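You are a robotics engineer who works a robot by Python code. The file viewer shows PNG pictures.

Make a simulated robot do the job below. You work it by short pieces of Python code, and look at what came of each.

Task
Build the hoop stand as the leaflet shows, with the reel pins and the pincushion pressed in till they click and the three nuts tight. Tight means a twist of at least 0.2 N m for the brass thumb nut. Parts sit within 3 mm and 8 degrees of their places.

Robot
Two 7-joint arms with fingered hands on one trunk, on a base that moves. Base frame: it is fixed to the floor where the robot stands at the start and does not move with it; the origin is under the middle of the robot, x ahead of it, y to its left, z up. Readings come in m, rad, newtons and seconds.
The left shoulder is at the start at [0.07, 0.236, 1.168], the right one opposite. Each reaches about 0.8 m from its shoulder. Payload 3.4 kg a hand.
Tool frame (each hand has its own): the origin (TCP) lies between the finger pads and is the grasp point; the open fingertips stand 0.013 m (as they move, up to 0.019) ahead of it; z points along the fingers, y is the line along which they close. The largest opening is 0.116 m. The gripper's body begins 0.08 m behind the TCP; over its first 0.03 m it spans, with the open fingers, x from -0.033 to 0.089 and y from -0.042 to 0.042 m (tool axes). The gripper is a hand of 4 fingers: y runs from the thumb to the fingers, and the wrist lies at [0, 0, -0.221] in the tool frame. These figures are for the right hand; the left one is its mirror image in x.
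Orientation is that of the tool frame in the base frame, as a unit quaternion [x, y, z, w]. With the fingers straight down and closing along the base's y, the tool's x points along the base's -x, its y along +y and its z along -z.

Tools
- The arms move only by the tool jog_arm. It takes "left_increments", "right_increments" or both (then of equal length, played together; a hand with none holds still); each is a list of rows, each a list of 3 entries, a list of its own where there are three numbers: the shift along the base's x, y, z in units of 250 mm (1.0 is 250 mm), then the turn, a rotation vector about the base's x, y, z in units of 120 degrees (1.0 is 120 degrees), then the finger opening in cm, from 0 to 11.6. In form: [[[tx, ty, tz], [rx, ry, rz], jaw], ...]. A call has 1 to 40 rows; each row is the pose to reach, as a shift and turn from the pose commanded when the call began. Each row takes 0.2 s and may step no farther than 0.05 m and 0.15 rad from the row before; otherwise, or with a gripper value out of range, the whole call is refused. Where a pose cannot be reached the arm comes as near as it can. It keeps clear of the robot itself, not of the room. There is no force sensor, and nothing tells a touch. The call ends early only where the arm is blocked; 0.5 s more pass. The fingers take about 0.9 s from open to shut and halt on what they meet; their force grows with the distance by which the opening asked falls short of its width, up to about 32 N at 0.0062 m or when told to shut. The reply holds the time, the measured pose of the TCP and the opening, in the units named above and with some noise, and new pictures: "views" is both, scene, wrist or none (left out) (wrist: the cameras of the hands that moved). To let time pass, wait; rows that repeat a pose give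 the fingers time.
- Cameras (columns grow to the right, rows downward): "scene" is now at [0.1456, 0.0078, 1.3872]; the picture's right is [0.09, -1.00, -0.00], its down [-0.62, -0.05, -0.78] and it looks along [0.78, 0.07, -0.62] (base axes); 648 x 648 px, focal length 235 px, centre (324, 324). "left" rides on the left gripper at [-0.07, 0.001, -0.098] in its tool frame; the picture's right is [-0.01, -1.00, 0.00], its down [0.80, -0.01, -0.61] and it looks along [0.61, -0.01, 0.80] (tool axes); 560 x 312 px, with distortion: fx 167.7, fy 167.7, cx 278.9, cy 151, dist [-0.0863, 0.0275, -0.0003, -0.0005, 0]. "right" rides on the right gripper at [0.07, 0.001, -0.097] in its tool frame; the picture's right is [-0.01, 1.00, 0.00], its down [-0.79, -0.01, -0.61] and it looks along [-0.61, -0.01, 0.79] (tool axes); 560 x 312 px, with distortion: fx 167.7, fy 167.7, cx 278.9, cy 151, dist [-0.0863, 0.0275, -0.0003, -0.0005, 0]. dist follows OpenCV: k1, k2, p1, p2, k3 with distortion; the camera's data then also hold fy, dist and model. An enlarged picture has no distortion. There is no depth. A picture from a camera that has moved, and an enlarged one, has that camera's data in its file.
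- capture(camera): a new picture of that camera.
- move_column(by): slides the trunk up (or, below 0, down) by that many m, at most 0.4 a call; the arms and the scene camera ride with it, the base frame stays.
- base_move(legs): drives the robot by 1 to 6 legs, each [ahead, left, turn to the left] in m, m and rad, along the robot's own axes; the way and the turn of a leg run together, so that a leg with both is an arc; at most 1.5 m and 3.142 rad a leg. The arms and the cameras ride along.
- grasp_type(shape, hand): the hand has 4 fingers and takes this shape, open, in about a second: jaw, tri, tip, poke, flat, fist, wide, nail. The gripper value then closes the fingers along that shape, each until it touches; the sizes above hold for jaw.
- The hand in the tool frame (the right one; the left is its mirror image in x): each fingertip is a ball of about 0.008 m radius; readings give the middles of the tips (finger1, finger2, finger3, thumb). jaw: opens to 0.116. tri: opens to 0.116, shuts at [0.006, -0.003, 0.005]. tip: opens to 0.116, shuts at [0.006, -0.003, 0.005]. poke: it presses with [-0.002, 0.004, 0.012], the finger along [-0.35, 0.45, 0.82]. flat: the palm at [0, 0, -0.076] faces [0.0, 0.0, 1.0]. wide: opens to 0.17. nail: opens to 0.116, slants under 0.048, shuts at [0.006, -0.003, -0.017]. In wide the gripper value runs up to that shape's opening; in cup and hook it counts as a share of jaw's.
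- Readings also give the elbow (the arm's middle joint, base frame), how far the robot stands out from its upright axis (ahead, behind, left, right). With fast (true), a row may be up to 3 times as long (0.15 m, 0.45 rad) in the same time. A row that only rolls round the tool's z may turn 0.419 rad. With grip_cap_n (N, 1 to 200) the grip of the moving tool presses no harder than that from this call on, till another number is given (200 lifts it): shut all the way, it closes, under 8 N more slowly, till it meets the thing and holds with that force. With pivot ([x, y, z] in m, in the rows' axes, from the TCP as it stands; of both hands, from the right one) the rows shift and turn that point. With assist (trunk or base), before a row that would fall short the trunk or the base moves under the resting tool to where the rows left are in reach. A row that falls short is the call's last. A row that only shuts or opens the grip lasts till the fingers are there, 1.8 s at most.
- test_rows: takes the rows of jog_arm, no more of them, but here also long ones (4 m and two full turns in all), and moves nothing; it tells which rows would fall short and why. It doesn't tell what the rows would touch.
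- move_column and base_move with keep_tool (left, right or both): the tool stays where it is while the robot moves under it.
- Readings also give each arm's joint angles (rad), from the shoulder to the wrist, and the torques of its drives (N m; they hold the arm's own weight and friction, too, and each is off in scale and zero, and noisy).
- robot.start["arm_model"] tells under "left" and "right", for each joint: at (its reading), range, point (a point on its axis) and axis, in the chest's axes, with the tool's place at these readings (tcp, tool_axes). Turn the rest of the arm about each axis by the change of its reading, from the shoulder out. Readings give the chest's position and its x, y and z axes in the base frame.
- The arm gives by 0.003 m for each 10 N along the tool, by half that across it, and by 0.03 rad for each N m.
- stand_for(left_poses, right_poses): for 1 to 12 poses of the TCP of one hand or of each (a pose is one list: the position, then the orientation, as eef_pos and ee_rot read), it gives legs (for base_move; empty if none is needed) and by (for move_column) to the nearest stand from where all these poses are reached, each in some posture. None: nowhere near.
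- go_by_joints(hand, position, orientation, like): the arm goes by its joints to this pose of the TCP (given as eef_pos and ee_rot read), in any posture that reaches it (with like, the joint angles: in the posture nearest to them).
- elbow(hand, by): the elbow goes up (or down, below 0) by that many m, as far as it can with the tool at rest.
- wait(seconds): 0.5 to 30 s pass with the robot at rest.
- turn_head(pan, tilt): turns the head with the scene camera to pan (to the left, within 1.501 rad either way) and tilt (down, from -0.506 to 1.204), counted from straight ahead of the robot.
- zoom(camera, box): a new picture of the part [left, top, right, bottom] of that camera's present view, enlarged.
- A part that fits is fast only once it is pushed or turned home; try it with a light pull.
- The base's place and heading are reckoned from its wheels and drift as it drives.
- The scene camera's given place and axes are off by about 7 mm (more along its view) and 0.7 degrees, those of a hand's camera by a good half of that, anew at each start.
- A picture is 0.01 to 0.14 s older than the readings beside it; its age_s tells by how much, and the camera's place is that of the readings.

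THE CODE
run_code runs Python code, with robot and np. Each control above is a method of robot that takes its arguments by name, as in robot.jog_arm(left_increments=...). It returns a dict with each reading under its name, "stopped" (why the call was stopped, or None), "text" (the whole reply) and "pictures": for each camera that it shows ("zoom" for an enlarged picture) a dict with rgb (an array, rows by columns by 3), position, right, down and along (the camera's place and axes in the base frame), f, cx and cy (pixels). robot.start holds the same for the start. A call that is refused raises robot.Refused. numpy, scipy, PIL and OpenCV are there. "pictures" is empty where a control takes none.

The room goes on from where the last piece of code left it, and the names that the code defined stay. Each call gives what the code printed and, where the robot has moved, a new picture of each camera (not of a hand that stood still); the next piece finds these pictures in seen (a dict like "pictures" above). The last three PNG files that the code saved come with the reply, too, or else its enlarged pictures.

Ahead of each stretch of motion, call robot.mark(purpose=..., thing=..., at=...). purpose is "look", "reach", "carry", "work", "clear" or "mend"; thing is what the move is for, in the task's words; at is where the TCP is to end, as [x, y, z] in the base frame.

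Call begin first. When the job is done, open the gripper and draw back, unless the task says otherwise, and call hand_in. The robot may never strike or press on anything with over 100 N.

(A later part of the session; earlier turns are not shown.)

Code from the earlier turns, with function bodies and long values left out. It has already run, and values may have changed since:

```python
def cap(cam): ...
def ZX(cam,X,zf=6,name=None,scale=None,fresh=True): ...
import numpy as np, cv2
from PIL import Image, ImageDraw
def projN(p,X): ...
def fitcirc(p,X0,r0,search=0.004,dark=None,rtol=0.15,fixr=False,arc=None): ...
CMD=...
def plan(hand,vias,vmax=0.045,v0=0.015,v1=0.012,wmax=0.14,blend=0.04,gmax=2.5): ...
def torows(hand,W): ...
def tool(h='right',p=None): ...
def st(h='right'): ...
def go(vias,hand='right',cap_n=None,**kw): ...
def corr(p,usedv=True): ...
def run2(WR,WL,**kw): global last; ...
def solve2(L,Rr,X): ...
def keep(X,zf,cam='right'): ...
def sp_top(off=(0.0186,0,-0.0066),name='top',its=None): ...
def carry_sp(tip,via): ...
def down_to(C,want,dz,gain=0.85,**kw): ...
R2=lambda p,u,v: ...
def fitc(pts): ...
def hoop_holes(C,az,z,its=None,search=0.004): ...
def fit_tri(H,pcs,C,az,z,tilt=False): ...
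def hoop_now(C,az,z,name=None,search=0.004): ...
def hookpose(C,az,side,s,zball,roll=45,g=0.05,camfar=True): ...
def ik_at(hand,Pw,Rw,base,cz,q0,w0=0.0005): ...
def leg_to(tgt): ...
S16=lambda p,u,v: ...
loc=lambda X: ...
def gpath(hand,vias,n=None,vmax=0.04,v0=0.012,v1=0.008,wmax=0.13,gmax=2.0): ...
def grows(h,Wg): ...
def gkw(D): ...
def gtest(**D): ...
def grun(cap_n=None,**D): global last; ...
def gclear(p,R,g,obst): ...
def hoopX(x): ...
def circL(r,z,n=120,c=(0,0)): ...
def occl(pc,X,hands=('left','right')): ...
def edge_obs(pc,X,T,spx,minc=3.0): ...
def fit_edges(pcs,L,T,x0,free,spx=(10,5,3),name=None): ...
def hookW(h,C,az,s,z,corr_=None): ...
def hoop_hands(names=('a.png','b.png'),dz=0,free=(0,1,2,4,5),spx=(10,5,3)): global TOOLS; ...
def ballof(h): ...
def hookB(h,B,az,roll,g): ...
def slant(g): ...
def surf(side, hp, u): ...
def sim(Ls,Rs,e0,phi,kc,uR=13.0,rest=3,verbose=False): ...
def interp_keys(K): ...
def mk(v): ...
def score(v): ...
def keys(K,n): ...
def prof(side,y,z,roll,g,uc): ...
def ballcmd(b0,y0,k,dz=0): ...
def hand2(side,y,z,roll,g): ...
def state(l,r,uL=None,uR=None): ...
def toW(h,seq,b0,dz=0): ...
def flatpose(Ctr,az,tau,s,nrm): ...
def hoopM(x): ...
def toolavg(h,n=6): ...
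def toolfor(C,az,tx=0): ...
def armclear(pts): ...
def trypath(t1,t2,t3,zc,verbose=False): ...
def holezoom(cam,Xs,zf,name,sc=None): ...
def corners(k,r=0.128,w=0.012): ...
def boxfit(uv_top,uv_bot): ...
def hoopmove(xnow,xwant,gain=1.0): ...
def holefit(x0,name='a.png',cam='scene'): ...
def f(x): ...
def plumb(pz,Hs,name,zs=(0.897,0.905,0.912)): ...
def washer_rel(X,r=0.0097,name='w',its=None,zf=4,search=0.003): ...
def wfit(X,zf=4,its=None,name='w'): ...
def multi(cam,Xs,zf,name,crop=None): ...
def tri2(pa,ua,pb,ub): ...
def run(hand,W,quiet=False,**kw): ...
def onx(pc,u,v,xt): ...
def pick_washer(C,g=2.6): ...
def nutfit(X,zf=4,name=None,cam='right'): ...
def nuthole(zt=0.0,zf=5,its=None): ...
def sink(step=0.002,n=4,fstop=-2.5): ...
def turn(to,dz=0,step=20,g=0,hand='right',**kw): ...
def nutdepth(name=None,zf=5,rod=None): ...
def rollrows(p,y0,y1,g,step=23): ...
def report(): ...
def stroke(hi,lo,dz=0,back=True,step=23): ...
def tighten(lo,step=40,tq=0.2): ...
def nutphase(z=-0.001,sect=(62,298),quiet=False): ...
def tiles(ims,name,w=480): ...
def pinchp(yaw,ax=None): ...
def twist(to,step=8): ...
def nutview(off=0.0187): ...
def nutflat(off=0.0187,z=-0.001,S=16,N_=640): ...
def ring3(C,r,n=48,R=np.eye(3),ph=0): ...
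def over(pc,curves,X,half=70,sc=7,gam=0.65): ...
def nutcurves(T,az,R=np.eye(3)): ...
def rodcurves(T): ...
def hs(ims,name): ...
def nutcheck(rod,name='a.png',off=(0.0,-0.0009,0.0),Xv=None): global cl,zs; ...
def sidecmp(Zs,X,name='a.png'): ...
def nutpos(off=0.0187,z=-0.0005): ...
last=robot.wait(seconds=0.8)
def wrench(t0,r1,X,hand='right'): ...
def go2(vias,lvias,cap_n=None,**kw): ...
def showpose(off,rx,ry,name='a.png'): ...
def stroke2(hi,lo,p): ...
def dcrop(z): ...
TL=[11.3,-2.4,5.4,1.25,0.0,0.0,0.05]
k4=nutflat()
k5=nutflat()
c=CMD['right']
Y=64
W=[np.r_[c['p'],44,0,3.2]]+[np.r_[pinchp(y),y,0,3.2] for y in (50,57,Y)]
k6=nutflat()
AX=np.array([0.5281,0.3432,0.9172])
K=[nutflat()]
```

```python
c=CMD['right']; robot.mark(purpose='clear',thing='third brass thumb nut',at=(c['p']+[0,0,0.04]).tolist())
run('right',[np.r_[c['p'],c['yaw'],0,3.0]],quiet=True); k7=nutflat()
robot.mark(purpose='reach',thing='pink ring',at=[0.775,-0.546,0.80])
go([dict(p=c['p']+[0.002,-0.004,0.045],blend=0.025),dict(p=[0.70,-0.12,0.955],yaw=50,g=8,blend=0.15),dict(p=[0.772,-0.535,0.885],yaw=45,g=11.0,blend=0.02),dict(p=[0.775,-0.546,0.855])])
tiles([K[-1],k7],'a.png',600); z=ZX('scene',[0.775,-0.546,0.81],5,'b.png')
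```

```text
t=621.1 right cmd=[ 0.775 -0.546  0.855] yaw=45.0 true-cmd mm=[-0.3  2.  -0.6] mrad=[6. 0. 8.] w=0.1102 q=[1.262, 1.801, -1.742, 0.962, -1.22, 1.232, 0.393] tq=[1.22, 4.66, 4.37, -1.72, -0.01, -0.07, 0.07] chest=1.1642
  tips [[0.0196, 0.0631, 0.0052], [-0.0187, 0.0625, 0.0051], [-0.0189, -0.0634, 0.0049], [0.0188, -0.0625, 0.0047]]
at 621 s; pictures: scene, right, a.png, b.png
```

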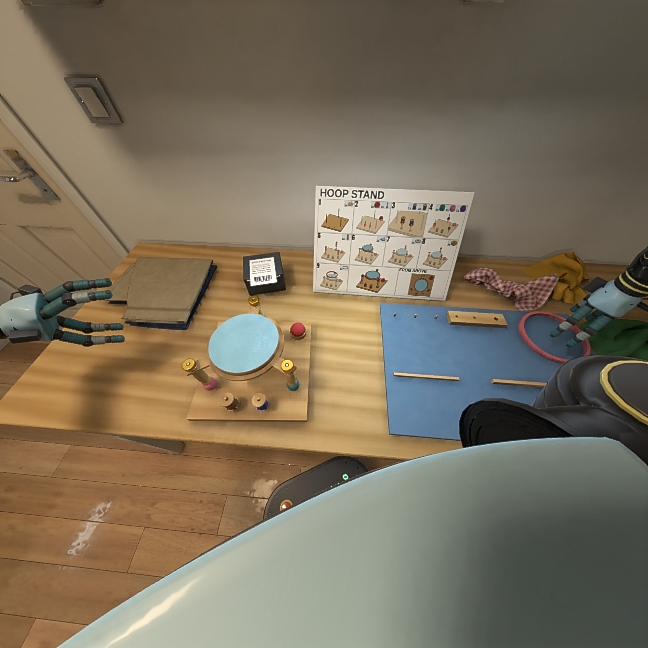

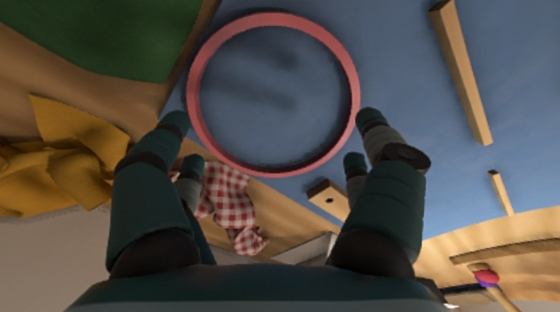

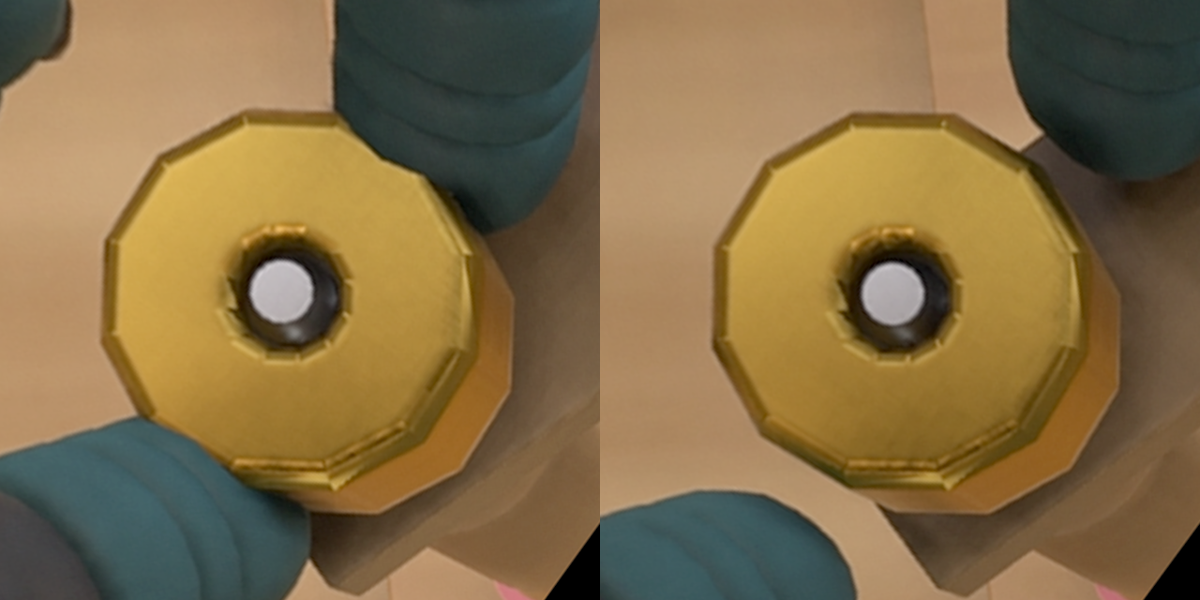

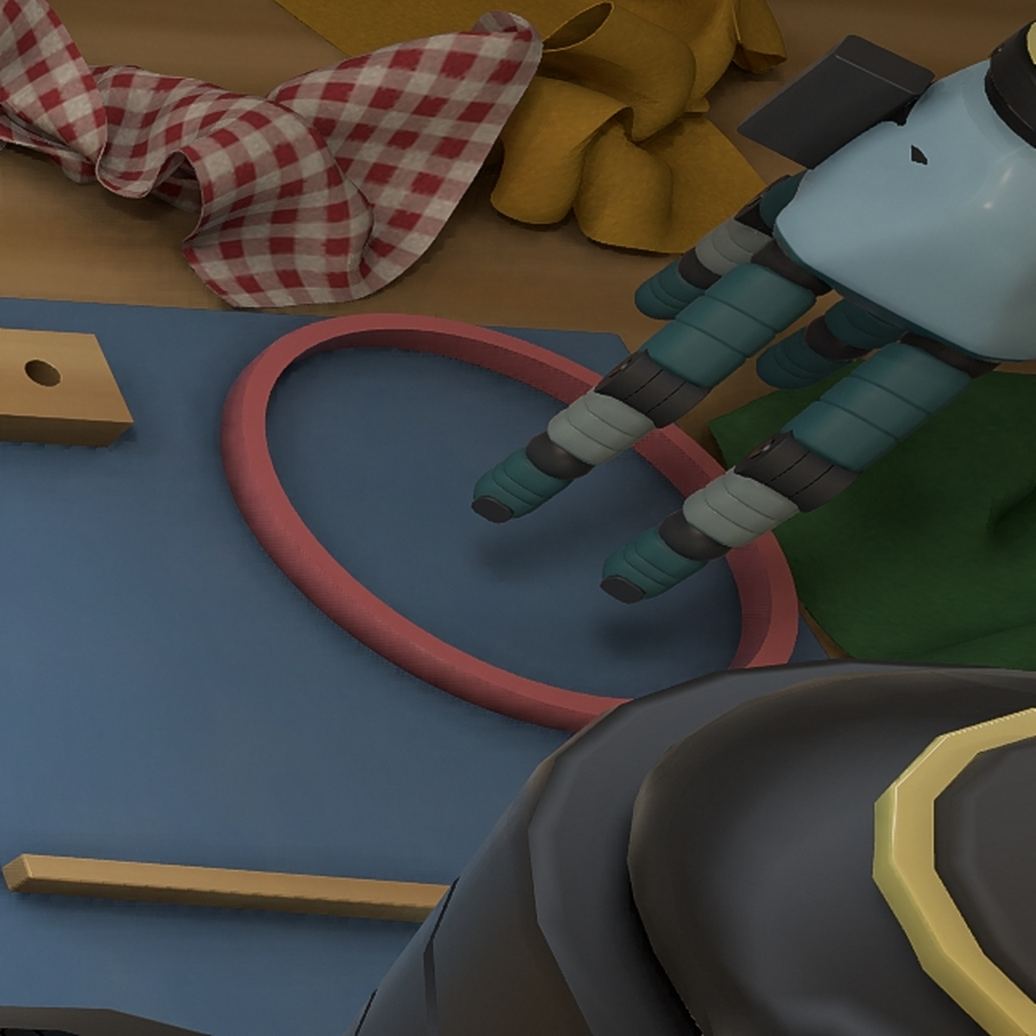

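```python
RG=np.array([0.775,-0.546,0.8006])
Zr=[corr(ZX('right',RG+0.08*np.array([np.cos(a),np.sin(a),0]),4)) for a in np.radians(np.arange(0,360,45))]
def strip(Zs,C,z,r0=0.064,r1=0.096,S=10,na=1440):
    a=np.linspace(0,2*np.pi,na,endpoint=False); r=np.arange(r0,r1,0.001/S); A,R=np.meshgrid(a,r)
    P=np.stack([C[0]+R*np.cos(A),C[1]+R*np.sin(A),0*R+z],-1).reshape(-1,3); out=np.zeros((len(r),na,3),np.float32); best=np.full(A.shape,1e9)
    for pc in Zs:
        uv=projN(pc,P).reshape(*A.shape,2)-0.5; img=np.asarray(pc['rgb']).astype(np.float32); H,W=img.shape[:2]
        d=np.maximum(np.abs(uv[...,0]/W-.5),np.abs(uv[...,1]/H-.5)); d=np.broadcast_to(d.max(0),d.shape)
        U=cv2.remap(img,uv[...,0].astype(np.float32),uv[...,1].astype(np.float32),cv2.INTER_LINEAR); m=d<best; out[m]=U[m]; best[m]=d[m]
    im=Image.fromarray(np.clip(255*(out/255)**0.65,0,255).astype(np.uint8)); D=ImageDraw.Draw(im)
    for rr in np.arange(np.ceil(r0*200)/200,r1,0.005):
        for x in range(0,na,120): D.line([x,(rr-r0)*S*1000,x+10,(rr-r0)*S*1000],fill='white')
        D.text((12,(rr-r0)*S*1000-5),f'{rr*1000:.0f}',fill='white')
    return im,out
def vs(ims,name):
    S=Image.new('RGB',(max(i.width for i in ims),sum(i.height for i in ims))); y=0
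    for i in ims: S.paste(i,(0,y)); y+=i.height
    S.save(name)
vs([strip(Zr,RG,0.8006)[0],strip(Zr,RG,0.7886)[0]],'a.png'); print(Zr[0]['position'])
```

```text
[ 0.7241 -0.5904  0.9489]
at 621 s; pictures: a.png
```

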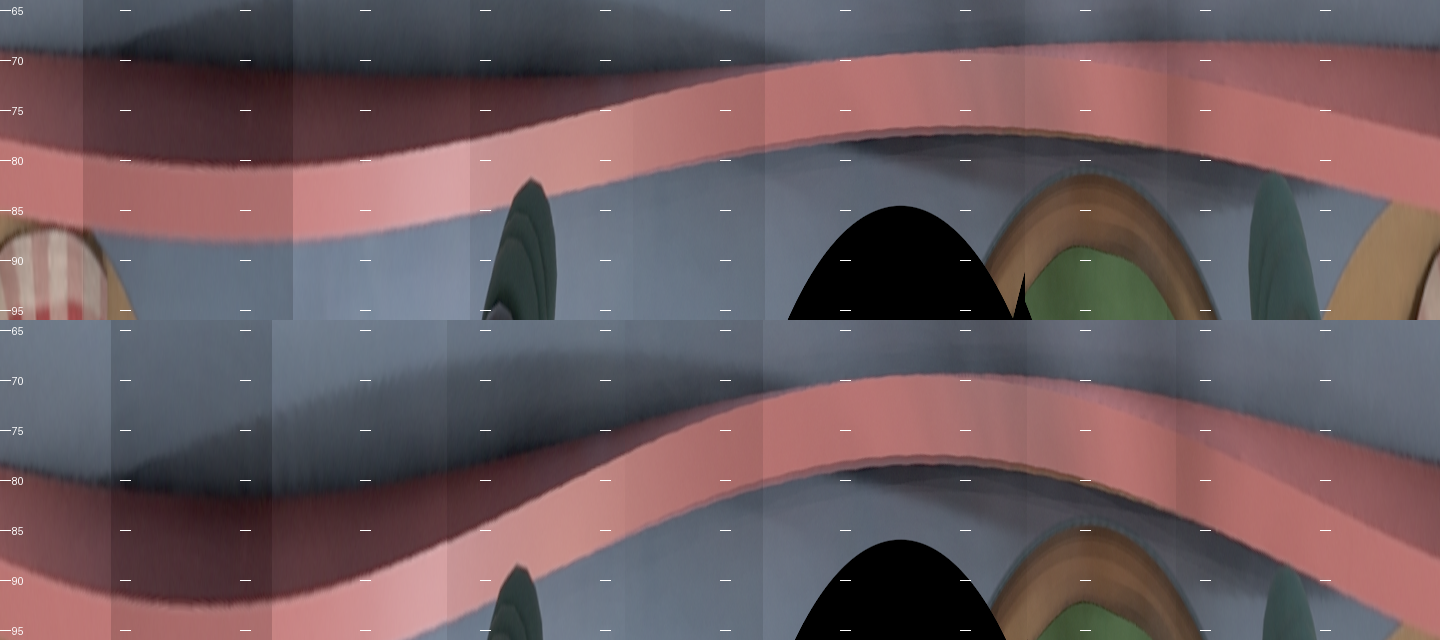

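```python
RG=np.array([0.7783,-0.5407,0.7996])
robot.mark(purpose='reach',thing='pink ring',at=[0.7785,-0.542,0.8015])
last=robot.grasp_type(shape='wide',hand='right'); CMD['right']['g']=17.0; print(last['right_fingertips'],last['right_eef_pos'])
go([dict(p=[0.7783,-0.542,0.825],g=10.4,blend=0.01),dict(p=[0.7783,-0.542,0.8045])],v1=0.006,gmax=2.0)
Zr=[corr(ZX('right',RG+0.075*np.array([np.cos(a),np.sin(a),0]),4)) for a in np.radians(np.arange(0,360,45))]
tp,tR=tool(); vs([strip(Zr,tp,0.7996,0.054,0.092)[0]],'a.png'); z=ZX('scene',[0.775,-0.546,0.81],5,'b.png')
```

```text
[[0.0191, 0.0939, -0.0124], [-0.0197, 0.0928, -0.0121], [-0.0194, -0.0939, -0.0131], [0.0175, -0.0941, -0.0129]] [0.7734, -0.5446, 0.8552]
t=623.6 right cmd=[ 0.7783 -0.542   0.8045] yaw=45.0 true-cmd mm=[0.4 1.8 0.9] mrad=[ 8. -1.  7.] w=0.103 q=[1.215, 1.684, -1.923, 0.855, -1.023, 1.089, 0.326] tq=[1.83, 4.66, 3.7, -2.68, -0.08, -0.05, 0.04] chest=1.1642
  tips [[0.0188, 0.0511, 0.0074], [-0.0193, 0.0511, 0.0081], [-0.0192, -0.0504, 0.0082], [0.0183, -0.0532, 0.0059]]
at 624 s; pictures: scene, right, a.png, b.png
```

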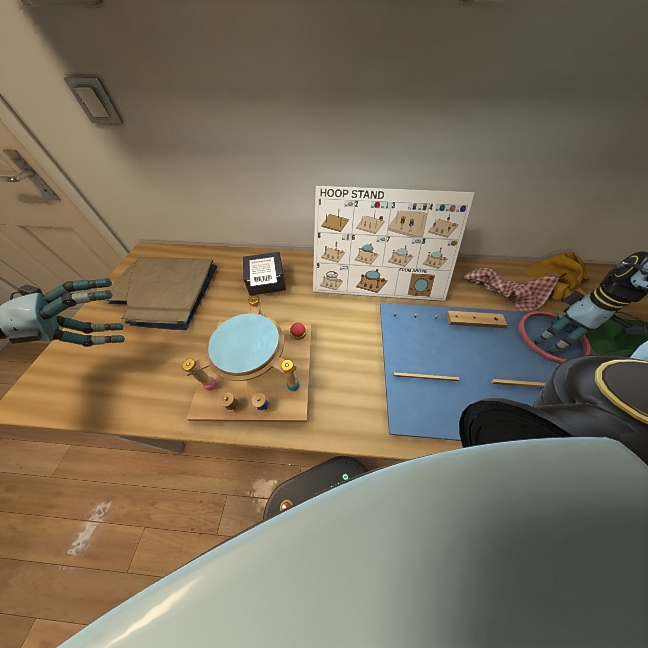

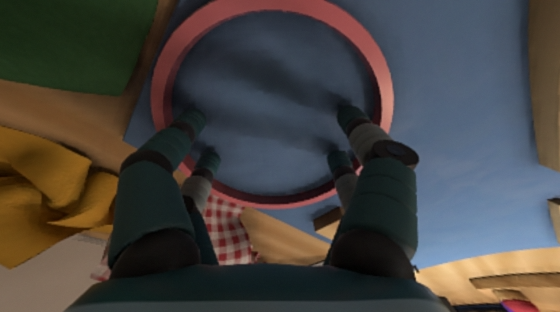

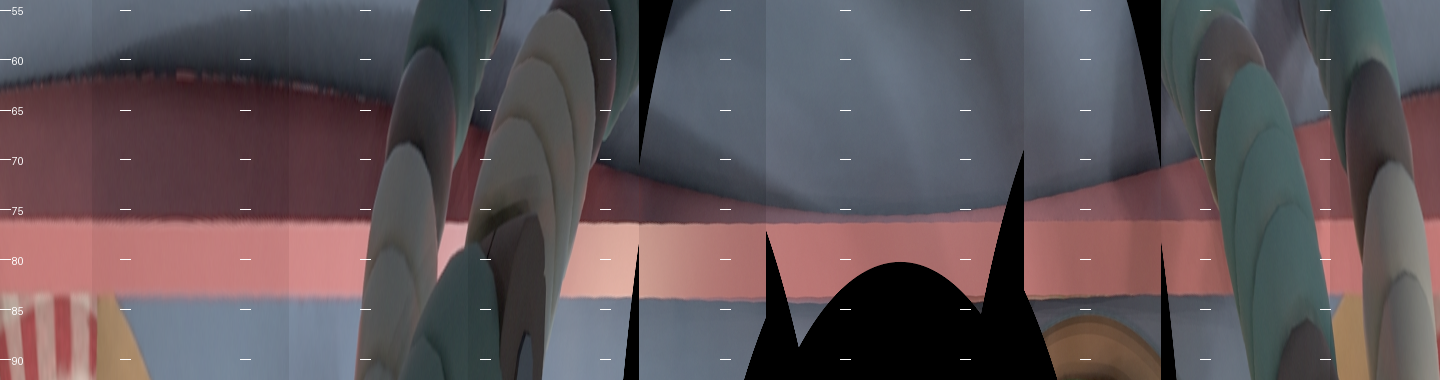

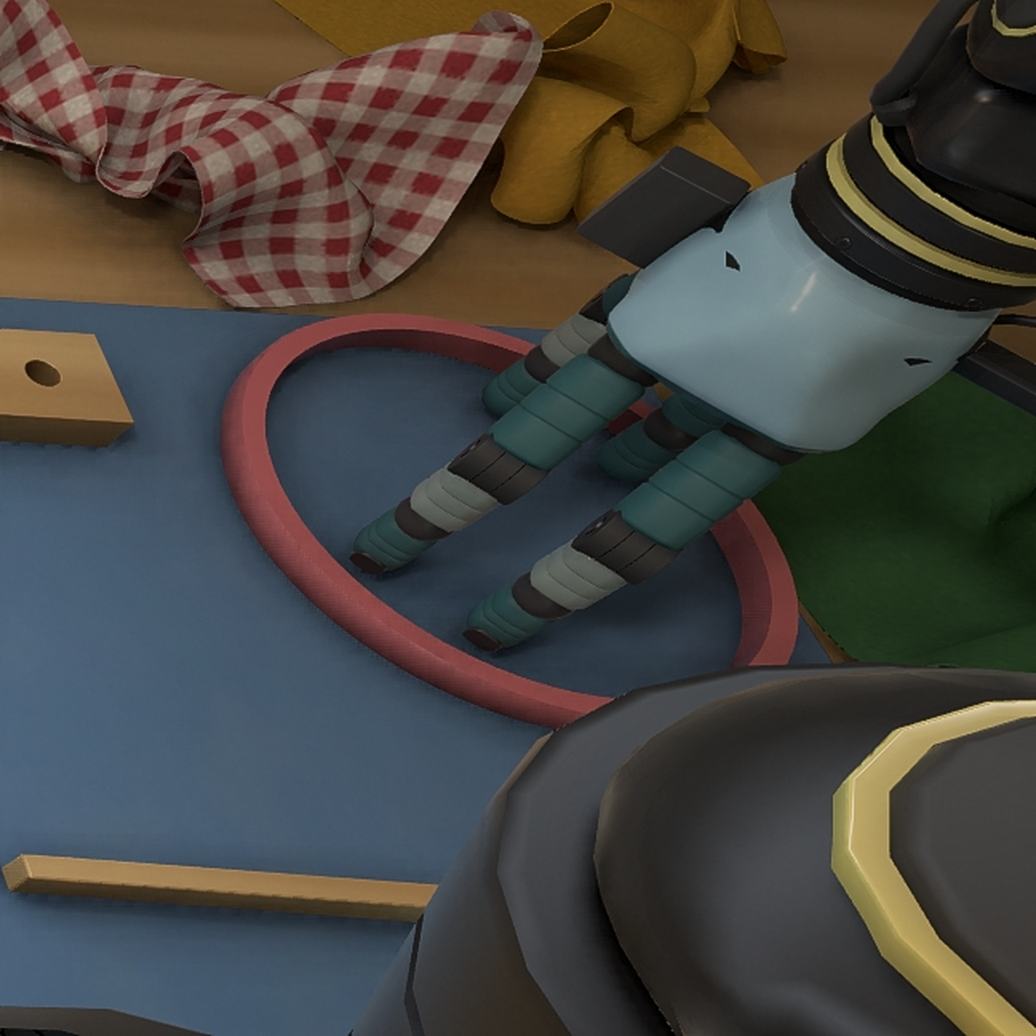

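```python
p=np.array([0.7783,-0.542,0.8045])
run('right',[np.r_[p,45,0,11.0],np.r_[p[:2],0.8025,45,0,11.0],np.r_[p[:2],0.801,45,0,11.0]],quiet=True); st()
```

```text
t=624.8 right cmd=[ 0.7783 -0.542   0.801 ] yaw=45.0 true-cmd mm=[1.  2.8 0.7] mrad=[ 9. -1.  8.] w=0.1102 q=[1.21, 1.674, -1.937, 0.848, -1.004, 1.077, 0.319] tq=[1.82, 4.44, 3.24, -3.15, 0.08, -0.07, -0.01] chest=1.1642
  tips [[0.0193, 0.0633, 0.0047], [-0.0188, 0.0632, 0.0052], [-0.0193, -0.063, 0.0053], [0.0188, -0.0626, 0.0052]]
at 625 s; pictures: scene, right
```

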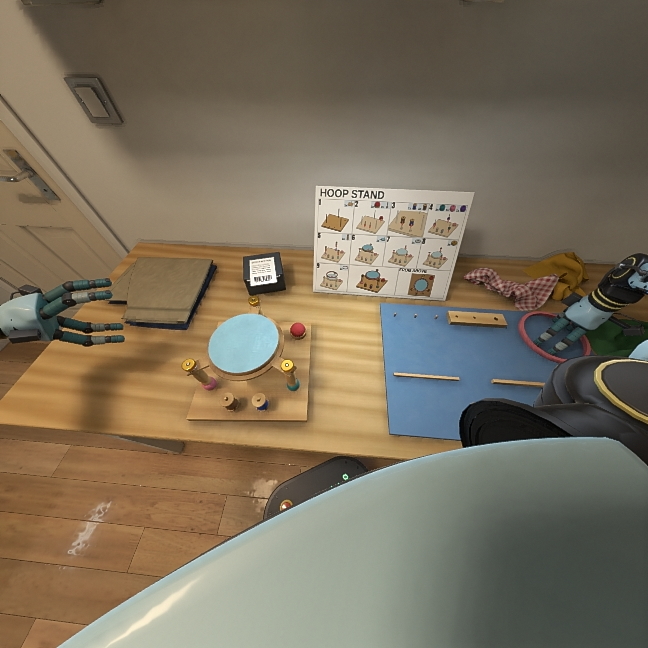

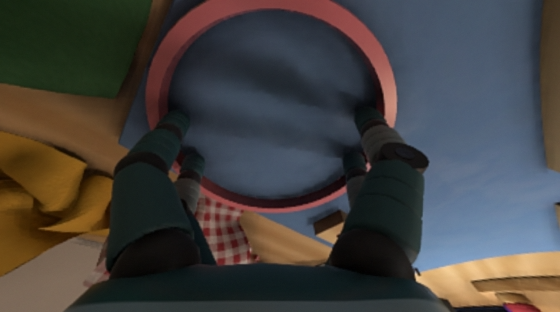

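```python
p=np.array([0.7783,-0.542,0.7998])
run('right',[np.r_[p[:2],0.8004,45,0,11.7],np.r_[p,45,0,12.4],np.r_[p,45,0,12.4]],quiet=True); st()
def ringview(name='a.png',zt=None):
    tp,tR=tool(); C=tp.copy(); C[2]=tp[2]-0.001 if zt is None else zt
    Zr=[corr(ZX('right',C+0.075*np.array([np.cos(a),np.sin(a),0]),4)) for a in np.radians(np.arange(0,360,45))]
    im=strip(Zr,C,C[2],0.058,0.092)[0]; return im,Zr
s0,Zr=ringview(); s0.save('a.png'); z=ZX('scene',[0.75,-0.51,0.80],6,'b.png')
```

```text
t=631.1 right cmd=[ 0.7783 -0.542   0.7998] yaw=45.0 true-cmd mm=[-0.7  2.3  2.4] mrad=[12.  7.  6.] w=0.1103 q=[1.206, 1.662, -1.944, 0.829, -0.99, 1.087, 0.311] tq=[1.95, 4.76, 2.66, -2.6, 0.01, -0.27, 0.0] chest=1.163
  tips [[0.0191, 0.0627, 0.0069], [-0.0192, 0.0599, 0.0085], [-0.0186, -0.0679, -0.0002], [0.0185, -0.0678, 0.0023]]
at 633 s; pictures: scene, right, a.png, b.png
```

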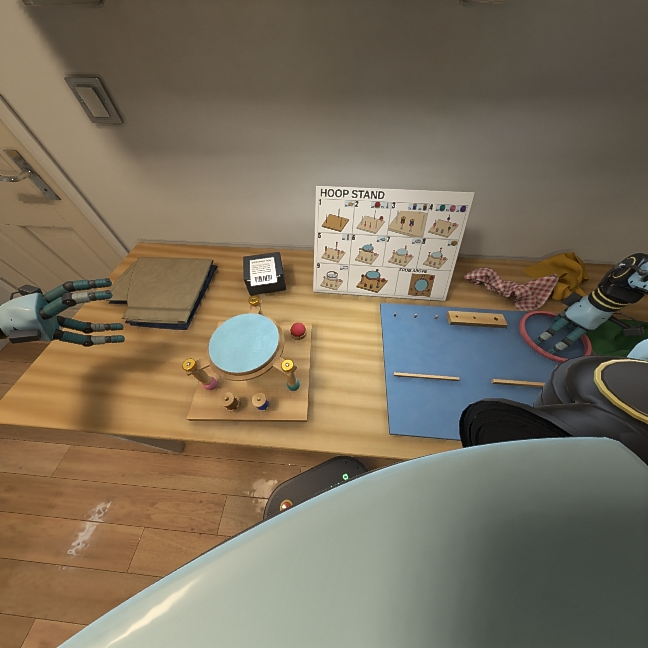

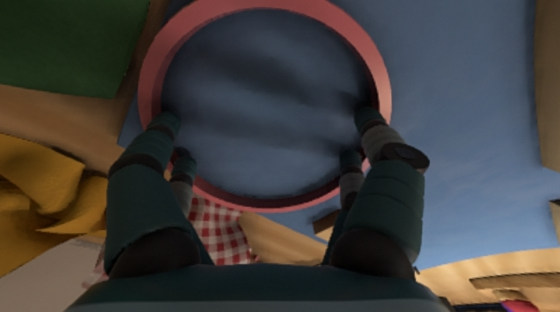

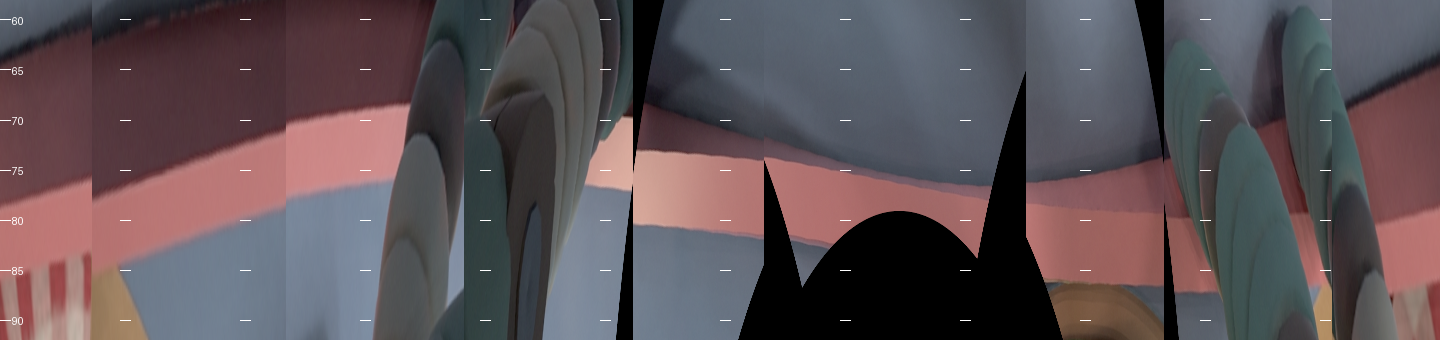

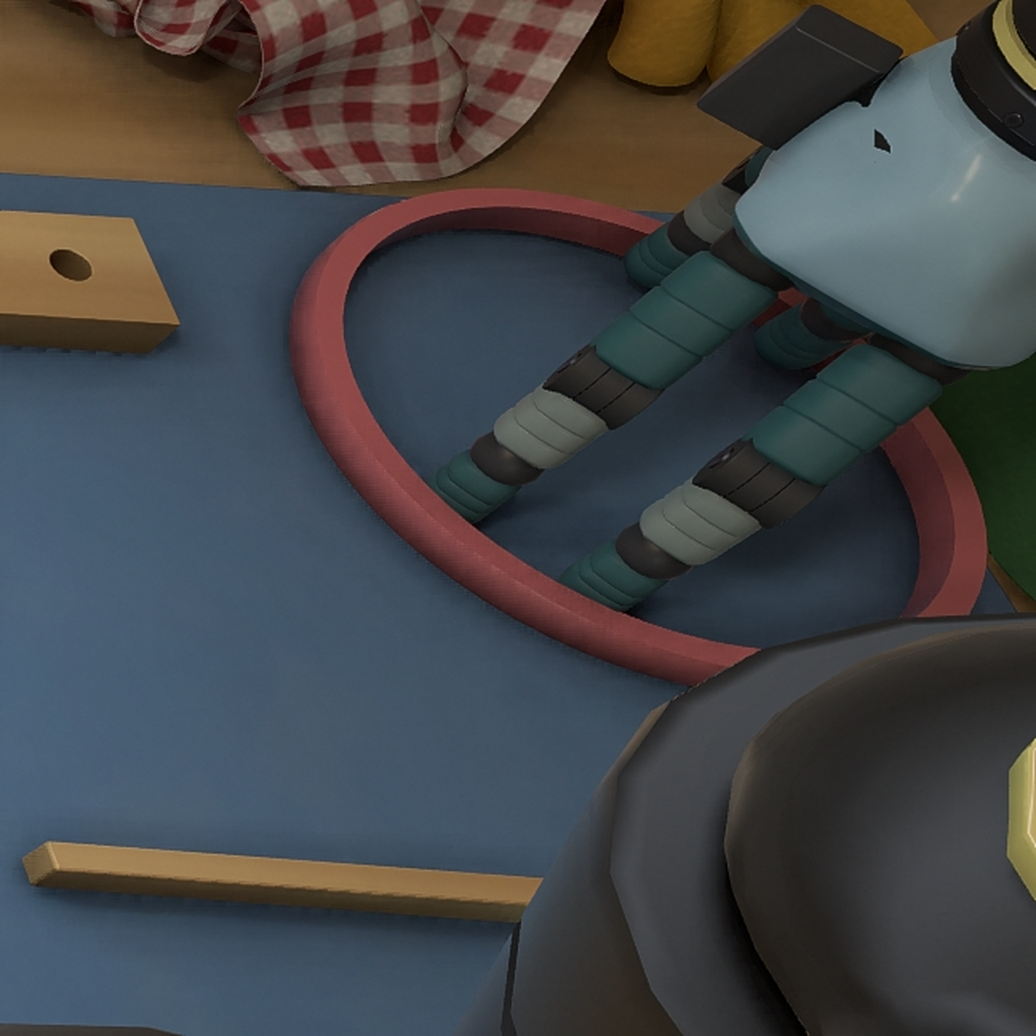

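```python
print(last['text'][:600]); print(last['text'][-700:])
ims=[]
for i in range(3):
    last=robot.wait(seconds=0.5); print(last['time_s'],last['right_gripper_width'],last['right_fingertips'],last['right_joint torques']); ims.append(Image.fromarray(np.asarray(cap('right')['rgb']).astype(np.uint8)))
vs(ims,'a.png')
```

```text
time_s: 631.1
left_eef_pos: [0.5954, 0.5158, 0.9747]
left_ee_rot: [-0.265, 0.795, -0.518, 0.171]
left_gripper_width: 0.1072
left_shape: jaw
left_fingertips: [[-0.0188, 0.0617, 0.0049], [0.0196, 0.0605, 0.0057], [0.0188, -0.0614, 0.0047], [-0.0181, -0.0612, 0.0054]]
left_joint angles: [1.042, 0.897, -0.962, 1.012, -0.784, 1.436, -1.532]
left_joint torques: [11.8, 4.45, 5.52, 1.67, 0.78, 0.04, -0.12]
left_elbow: [0.2212, 0.507, 1.0826]
right_eef_pos: [0.7777, -0.5408, 0.8019]
right_ee_rot: [-0.386, 0.923, 0.006, 0.0]
right_gripper_width: 0.1103
right_shape: wide
right_fingertips: [[0.0191, 0.062
t_gripper_width: 0.1103
right_shape: wide
right_fingertips: [[0.0191, 0.0627, 0.0069], [-0.0192, 0.0599, 0.0085], [-0.0186, -0.0679, -0.0002], [0.0185, -0.0678, 0.0023]]
right_joint angles: [1.206, 1.662, -1.944, 0.829, -0.99, 1.087, 0.311]
right_joint torques: [1.95, 4.76, 2.66, -2.6, 0.01, -0.27, 0.0]
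right_elbow: [0.5414, -0.3982, 1.1536]
right joints allow a turn about the tool's z of: [2.618, -3.316]
trunk travel left (down, up): [-0.671, 0.269]
robot x, y, heading: [0.2305, 0.0079, 0.528]
stands out: [0.653, 0.263, 0.517, 0.833]
chest position: [0.2325, 0.0118, 1.163]
chest axes: [[0.8664, 0.4993, -0.0018], [-0.4993, 0.8664, 0.0002], [0.0016, 0.0007, 1.0]]
head pan, tilt: [-0.4, 0.949]
633.8 0.1096 [[0.0191, 0.0591, 0.0028], [-0.0186, 0.0582, 0.0035], [-0.0189, -0.0707, 0.0032], [0.0191, -0.0712, 0.0022]] [1.63, 4.24, 3.45, -2.59, -0.06, -0.24, 0.03]
634.5 0.1124 [[0.0192, 0.065, 0.006], [-0.0196, 0.0636, 0.0059], [-0.0195, -0.0662, 0.0018], [0.0181, -0.0677, 0.0042]] [1.77, 4.51, 2.7, -2.03, 0.05, 0.23, -0.02]
635.2 0.1194 [[0.0188, 0.065, 0.0068], [-0.0193, 0.0621, 0.0071], [-0.0182, -0.0669, 0.0053], [0.017, -0.0681, 0.003]] [2.13, 4.13, 2.67, -3.35, -0.19, -0.35, 0.07]
at 635 s; pictures: scene, a.png
```

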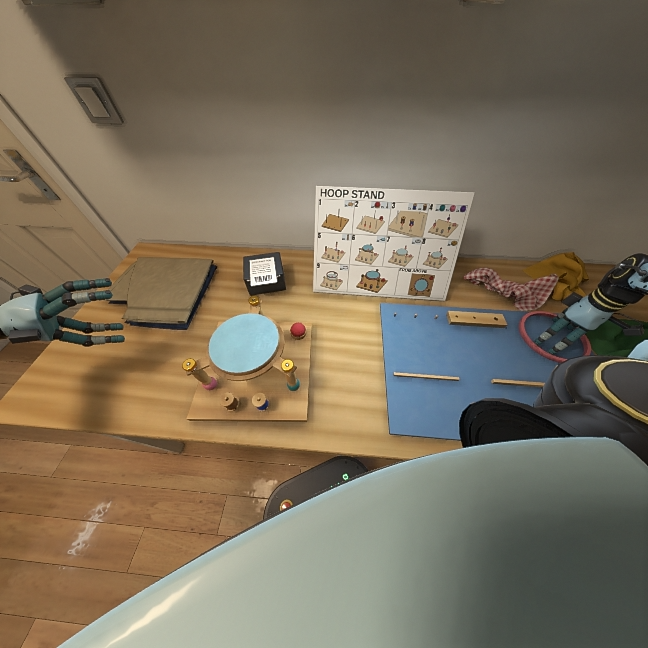

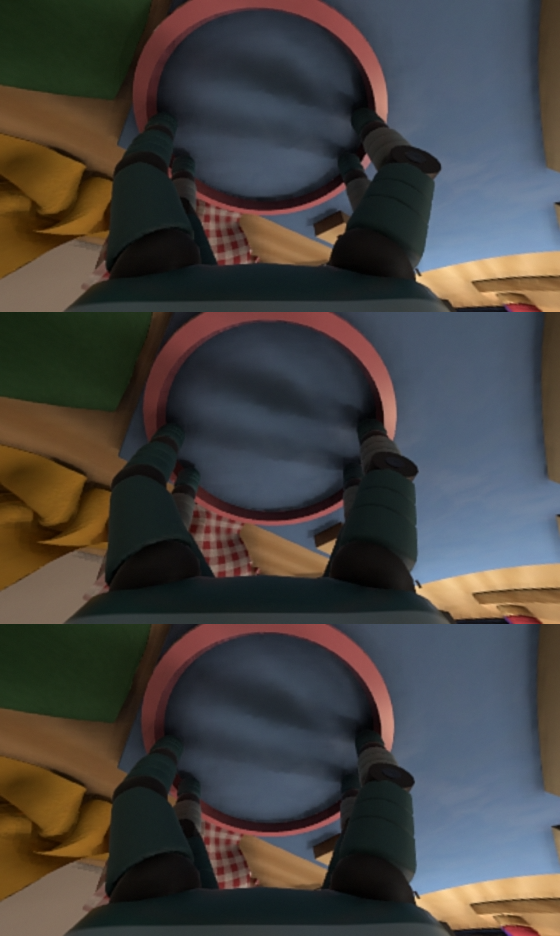

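```python
robot.mark(purpose='mend',thing='pink ring',at=[0.7783,-0.542,0.801])
run('right',[np.r_[0.7783,-0.542,0.801,45,0,11.7]],quiet=True); st()
for i in range(2):
    last=robot.wait(seconds=0.5); print(last['time_s'],last['right_gripper_width'],last['right_fingertips'],last['right_joint torques'])
s1,Zr=ringview(zt=0.7996); s1.save('a.png')
```

```text
t=636.1 right cmd=[ 0.7783 -0.542   0.801 ] yaw=45.0 true-cmd mm=[-0.6  1.8  1.5] mrad=[4. 1. 5.] w=0.1143 q=[1.208, 1.67, -1.936, 0.845, -1.007, 1.08, 0.321] tq=[1.85, 4.02, 3.45, -3.05, -0.03, -0.04, -0.03] chest=1.1629
  tips [[0.0185, 0.0581, 0.0079], [-0.0185, 0.0574, 0.0064], [-0.0193, -0.0572, 0.0077], [0.0189, -0.0618, 0.0065]]
636.6 0.1157 [[0.0187, 0.0645, 0.0046], [-0.0193, 0.0634, 0.0058], [-0.0194, -0.0662, 0.0047], [0.0185, -0.0646, 0.0048]] [2.32, 4.31, 3.59, -3.4, 0.04, -0.06, 0.02]
637.1 0.1137 [[0.0187, 0.0645, 0.0046], [-0.019, 0.0641, 0.0048], [-0.02, -0.0653, 0.0041], [0.0183, -0.0659, 0.0038]] [2.11, 4.63, 3.64, -3.13, -0.05, -0.04, 0.04]
at 637 s; pictures: scene, right, a.png
```

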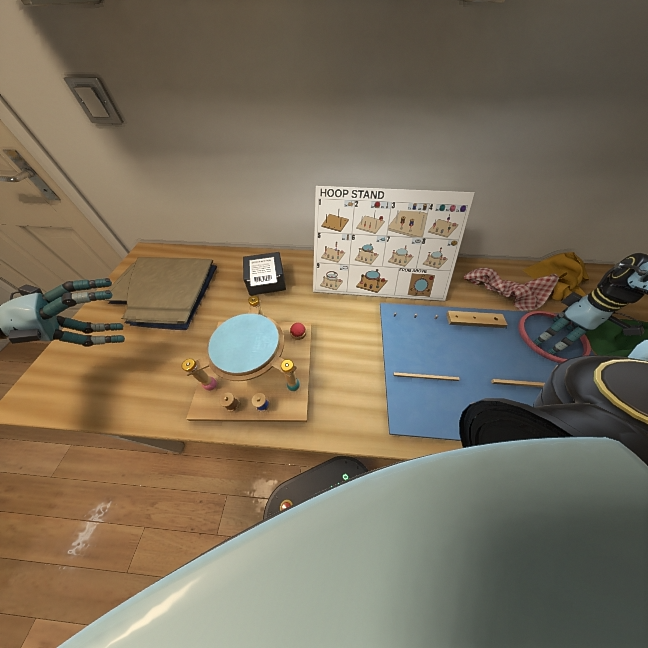

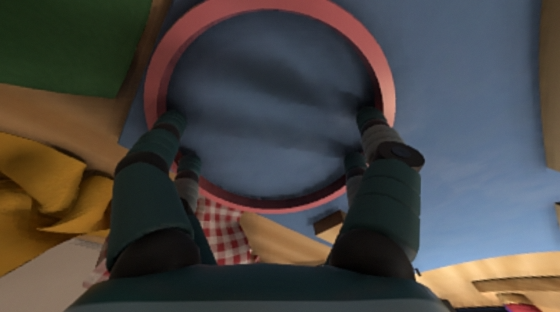

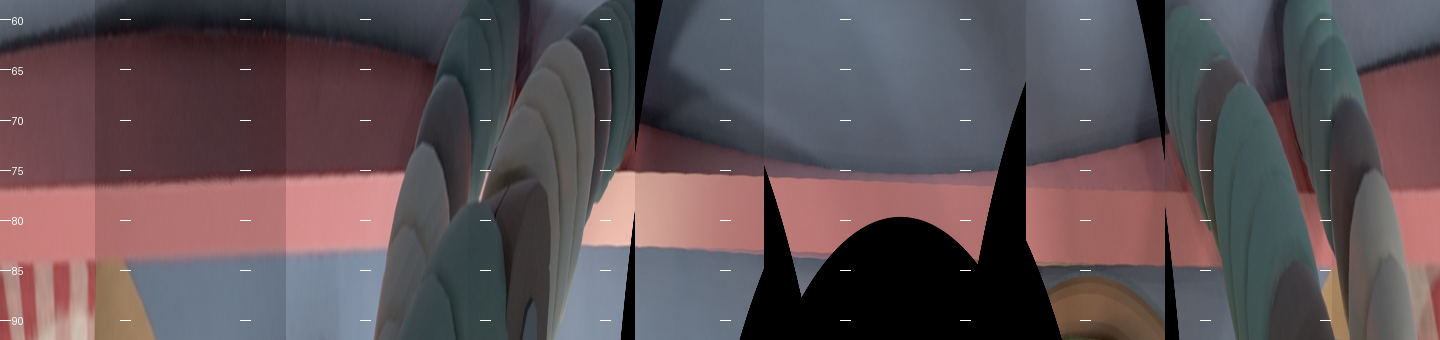

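```python
robot.mark(purpose='carry',thing='pink ring',at=[0.596,0.251,0.93])
p=CMD['right']['p'].copy()
run('right',[np.r_[p+[0,0,d],45,0,11.7] for d in (0.001,0.002,0.004,0.007,0.011,0.016)],quiet=True); st()
s2,Zr=ringview(zt=tool()[0][2]-0.0028); s2.save('a.png'); z=ZX('scene',[0.76,-0.52,0.81],6,'b.png')
```

```text
t=640.0 right cmd=[ 0.7783 -0.542   0.817 ] yaw=45.0 true-cmd mm=[0.5 1.  0.3] mrad=[5. 1. 6.] w=0.1156 q=[1.218, 1.71, -1.869, 0.883, -1.08, 1.124, 0.351] tq=[1.92, 4.65, 3.95, -2.93, 0.01, -0.03, 0.04] chest=1.1649
  tips [[0.0189, 0.0652, 0.0049], [-0.019, 0.0641, 0.0048], [-0.0195, -0.0655, 0.0051], [0.0192, -0.0649, 0.0055]]
at 640 s; pictures: scene, right, a.png, b.png
```

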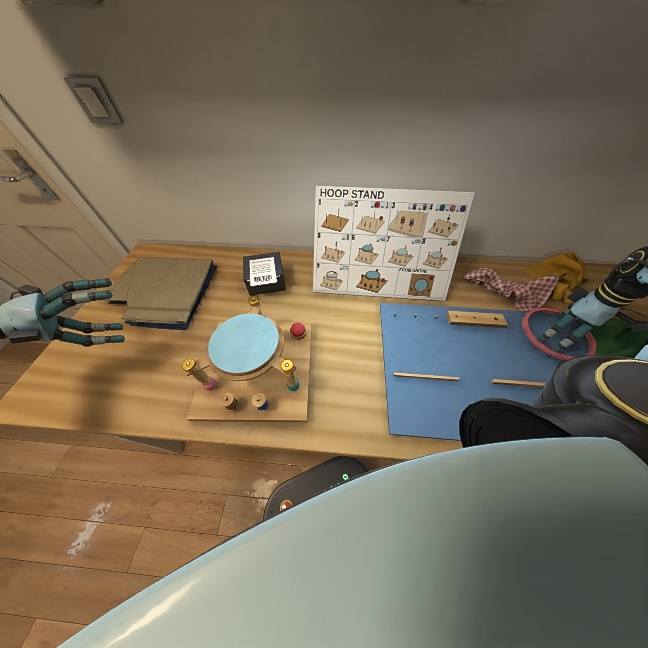

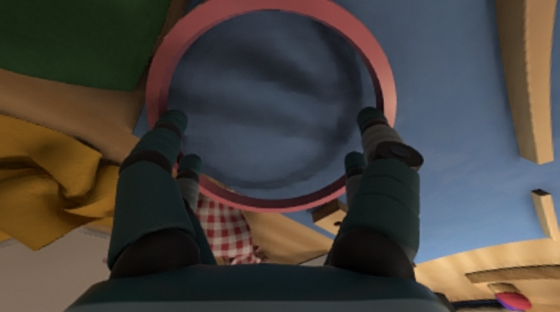

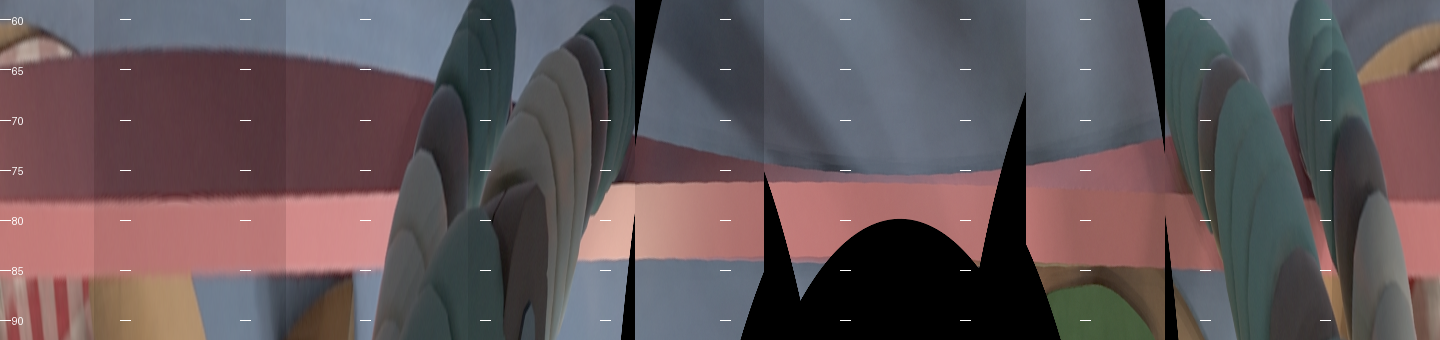

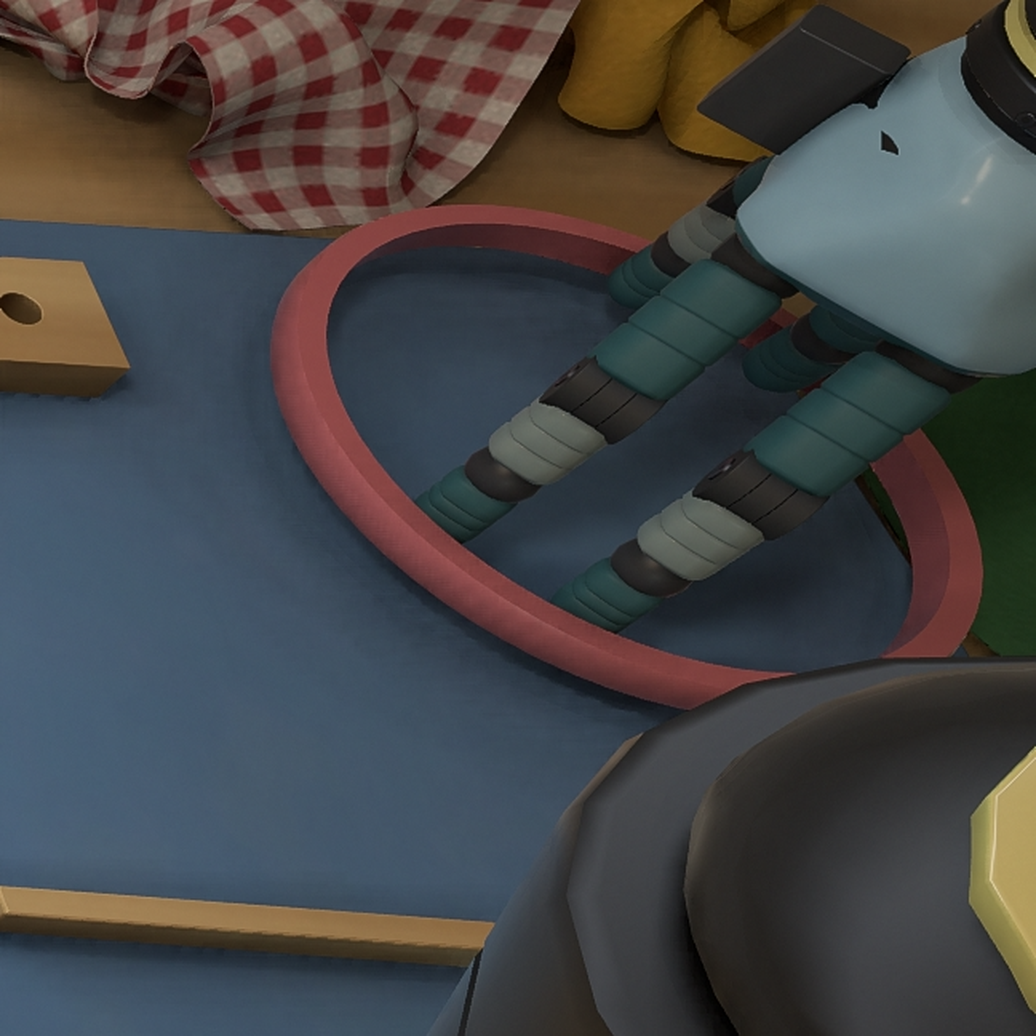

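```python
last=robot.wait(seconds=1.5); print(last['time_s'],last['right_gripper_width'],last['right_fingertips'])
s3,Zr=ringview(zt=tool()[0][2]-0.0028); vs([s2,s3],'a.png')
V=[dict(p=[0.765,-0.52,0.885],blend=0.05),dict(p=[0.70,-0.14,0.945],yaw=52,blend=0.15),dict(p=[0.606,0.215,0.955],yaw=66,blend=0.03),dict(p=[0.5955,0.249,0.9385])]
W=plan('right',V,vmax=0.04,v0=0.008,v1=0.008); print(len(W),robot.test_rows(right_increments=torows('right',W))['text'][:200])
```

```text
641.5 0.1159 [[0.0189, 0.0652, 0.0049], [-0.0186, 0.0649, 0.005], [-0.019, -0.0652, 0.0048], [0.0179, -0.0648, 0.0058]]
25 every row is in reach
right fingertips at the last pose, as now bent (base frame): [[0.529, 0.258, 0.935], [0.544, 0.293, 0.935], [0.663, 0.24, 0.934], [0.648, 0.207, 0.933]]
at 641 s; pictures: scene, a.png
```

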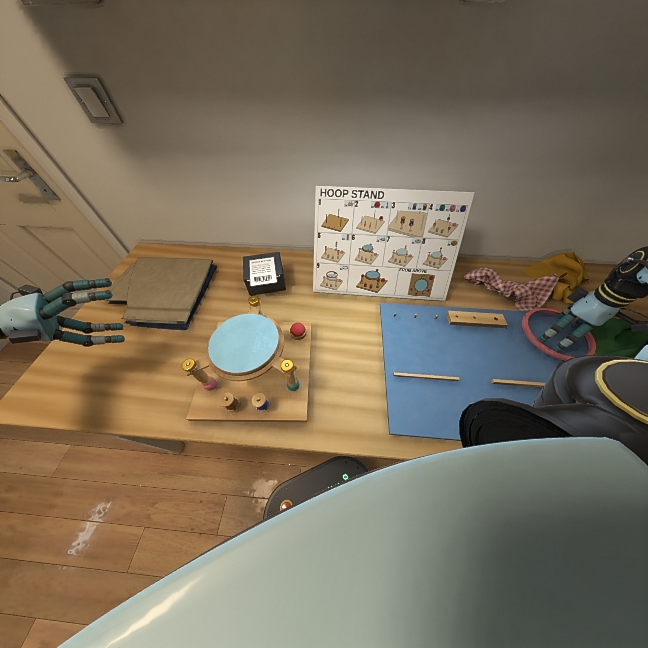

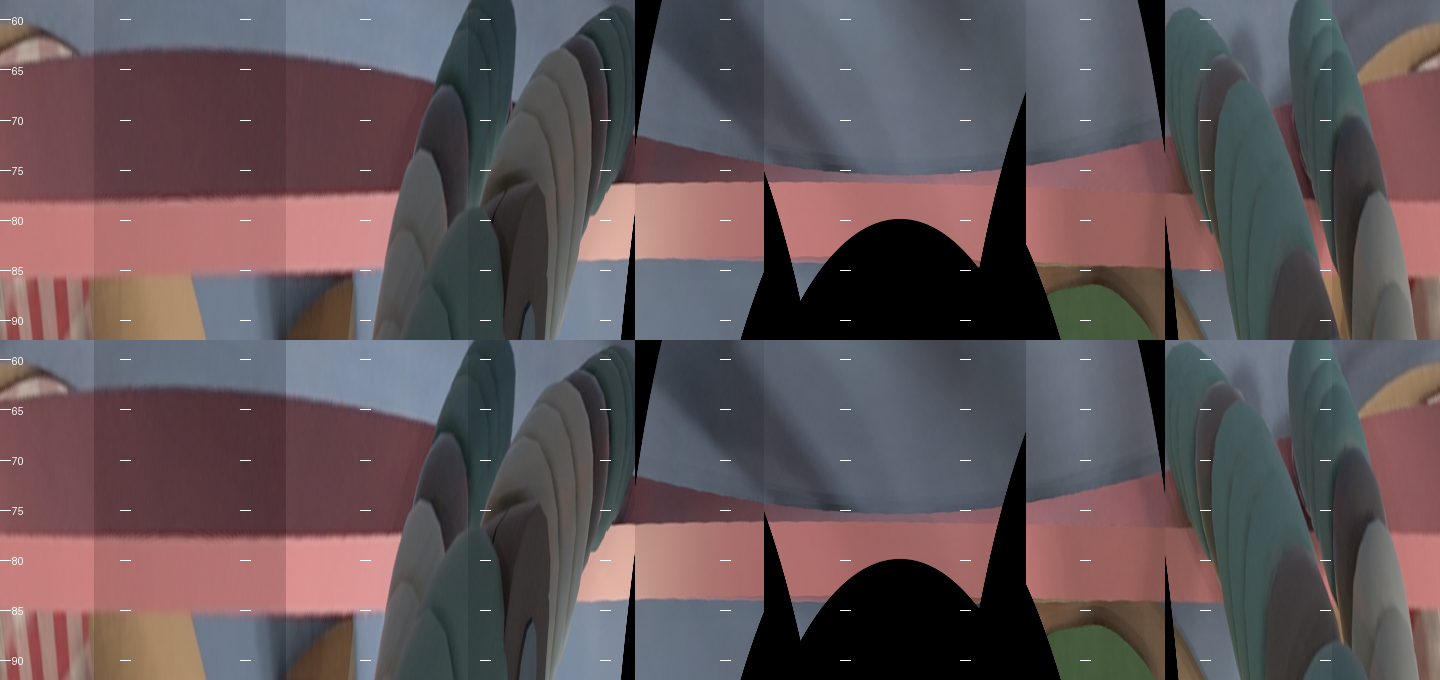

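```python
Cs=[]
for X in ([0.7115,0.2637,0.9194],[0.5277,0.3444,0.9194],[0.5495,0.1465,0.9194]):
    zz=corr(ZX('scene',X,6)); C,rr,q,im=fitcirc(zz,np.array(X)-[0,0,0.0006],0.0043,0.003,None,rtol=0.2); print(C.round(4),round(rr*1000,2),q); Cs.append(C)
HC=np.mean(Cs,0); print(HC)
Zs_=[corr(ZX('scene',HC+0.075*np.array([np.cos(a),np.sin(a),0]),6)) for a in np.radians(np.arange(0,360,90))]
vs([strip(Zs_,HC,0.9165,0.064,0.092)[0],strip(Zs_,HC,0.904,0.064,0.092)[0]],'a.png')
```

```text
[0.7124 0.2635 0.9188] 3.31 (0.08573877093248464, 0.6944444444444444)
[0.5278 0.3443 0.9188] 4.01 (0.1345013370666079, 0.8472222222222222)
[0.5497 0.1458 0.9188] 4.07 (0.07540523600415533, 0.875)
[0.5966 0.2512 0.9188]
at 641 s; pictures: a.png
```

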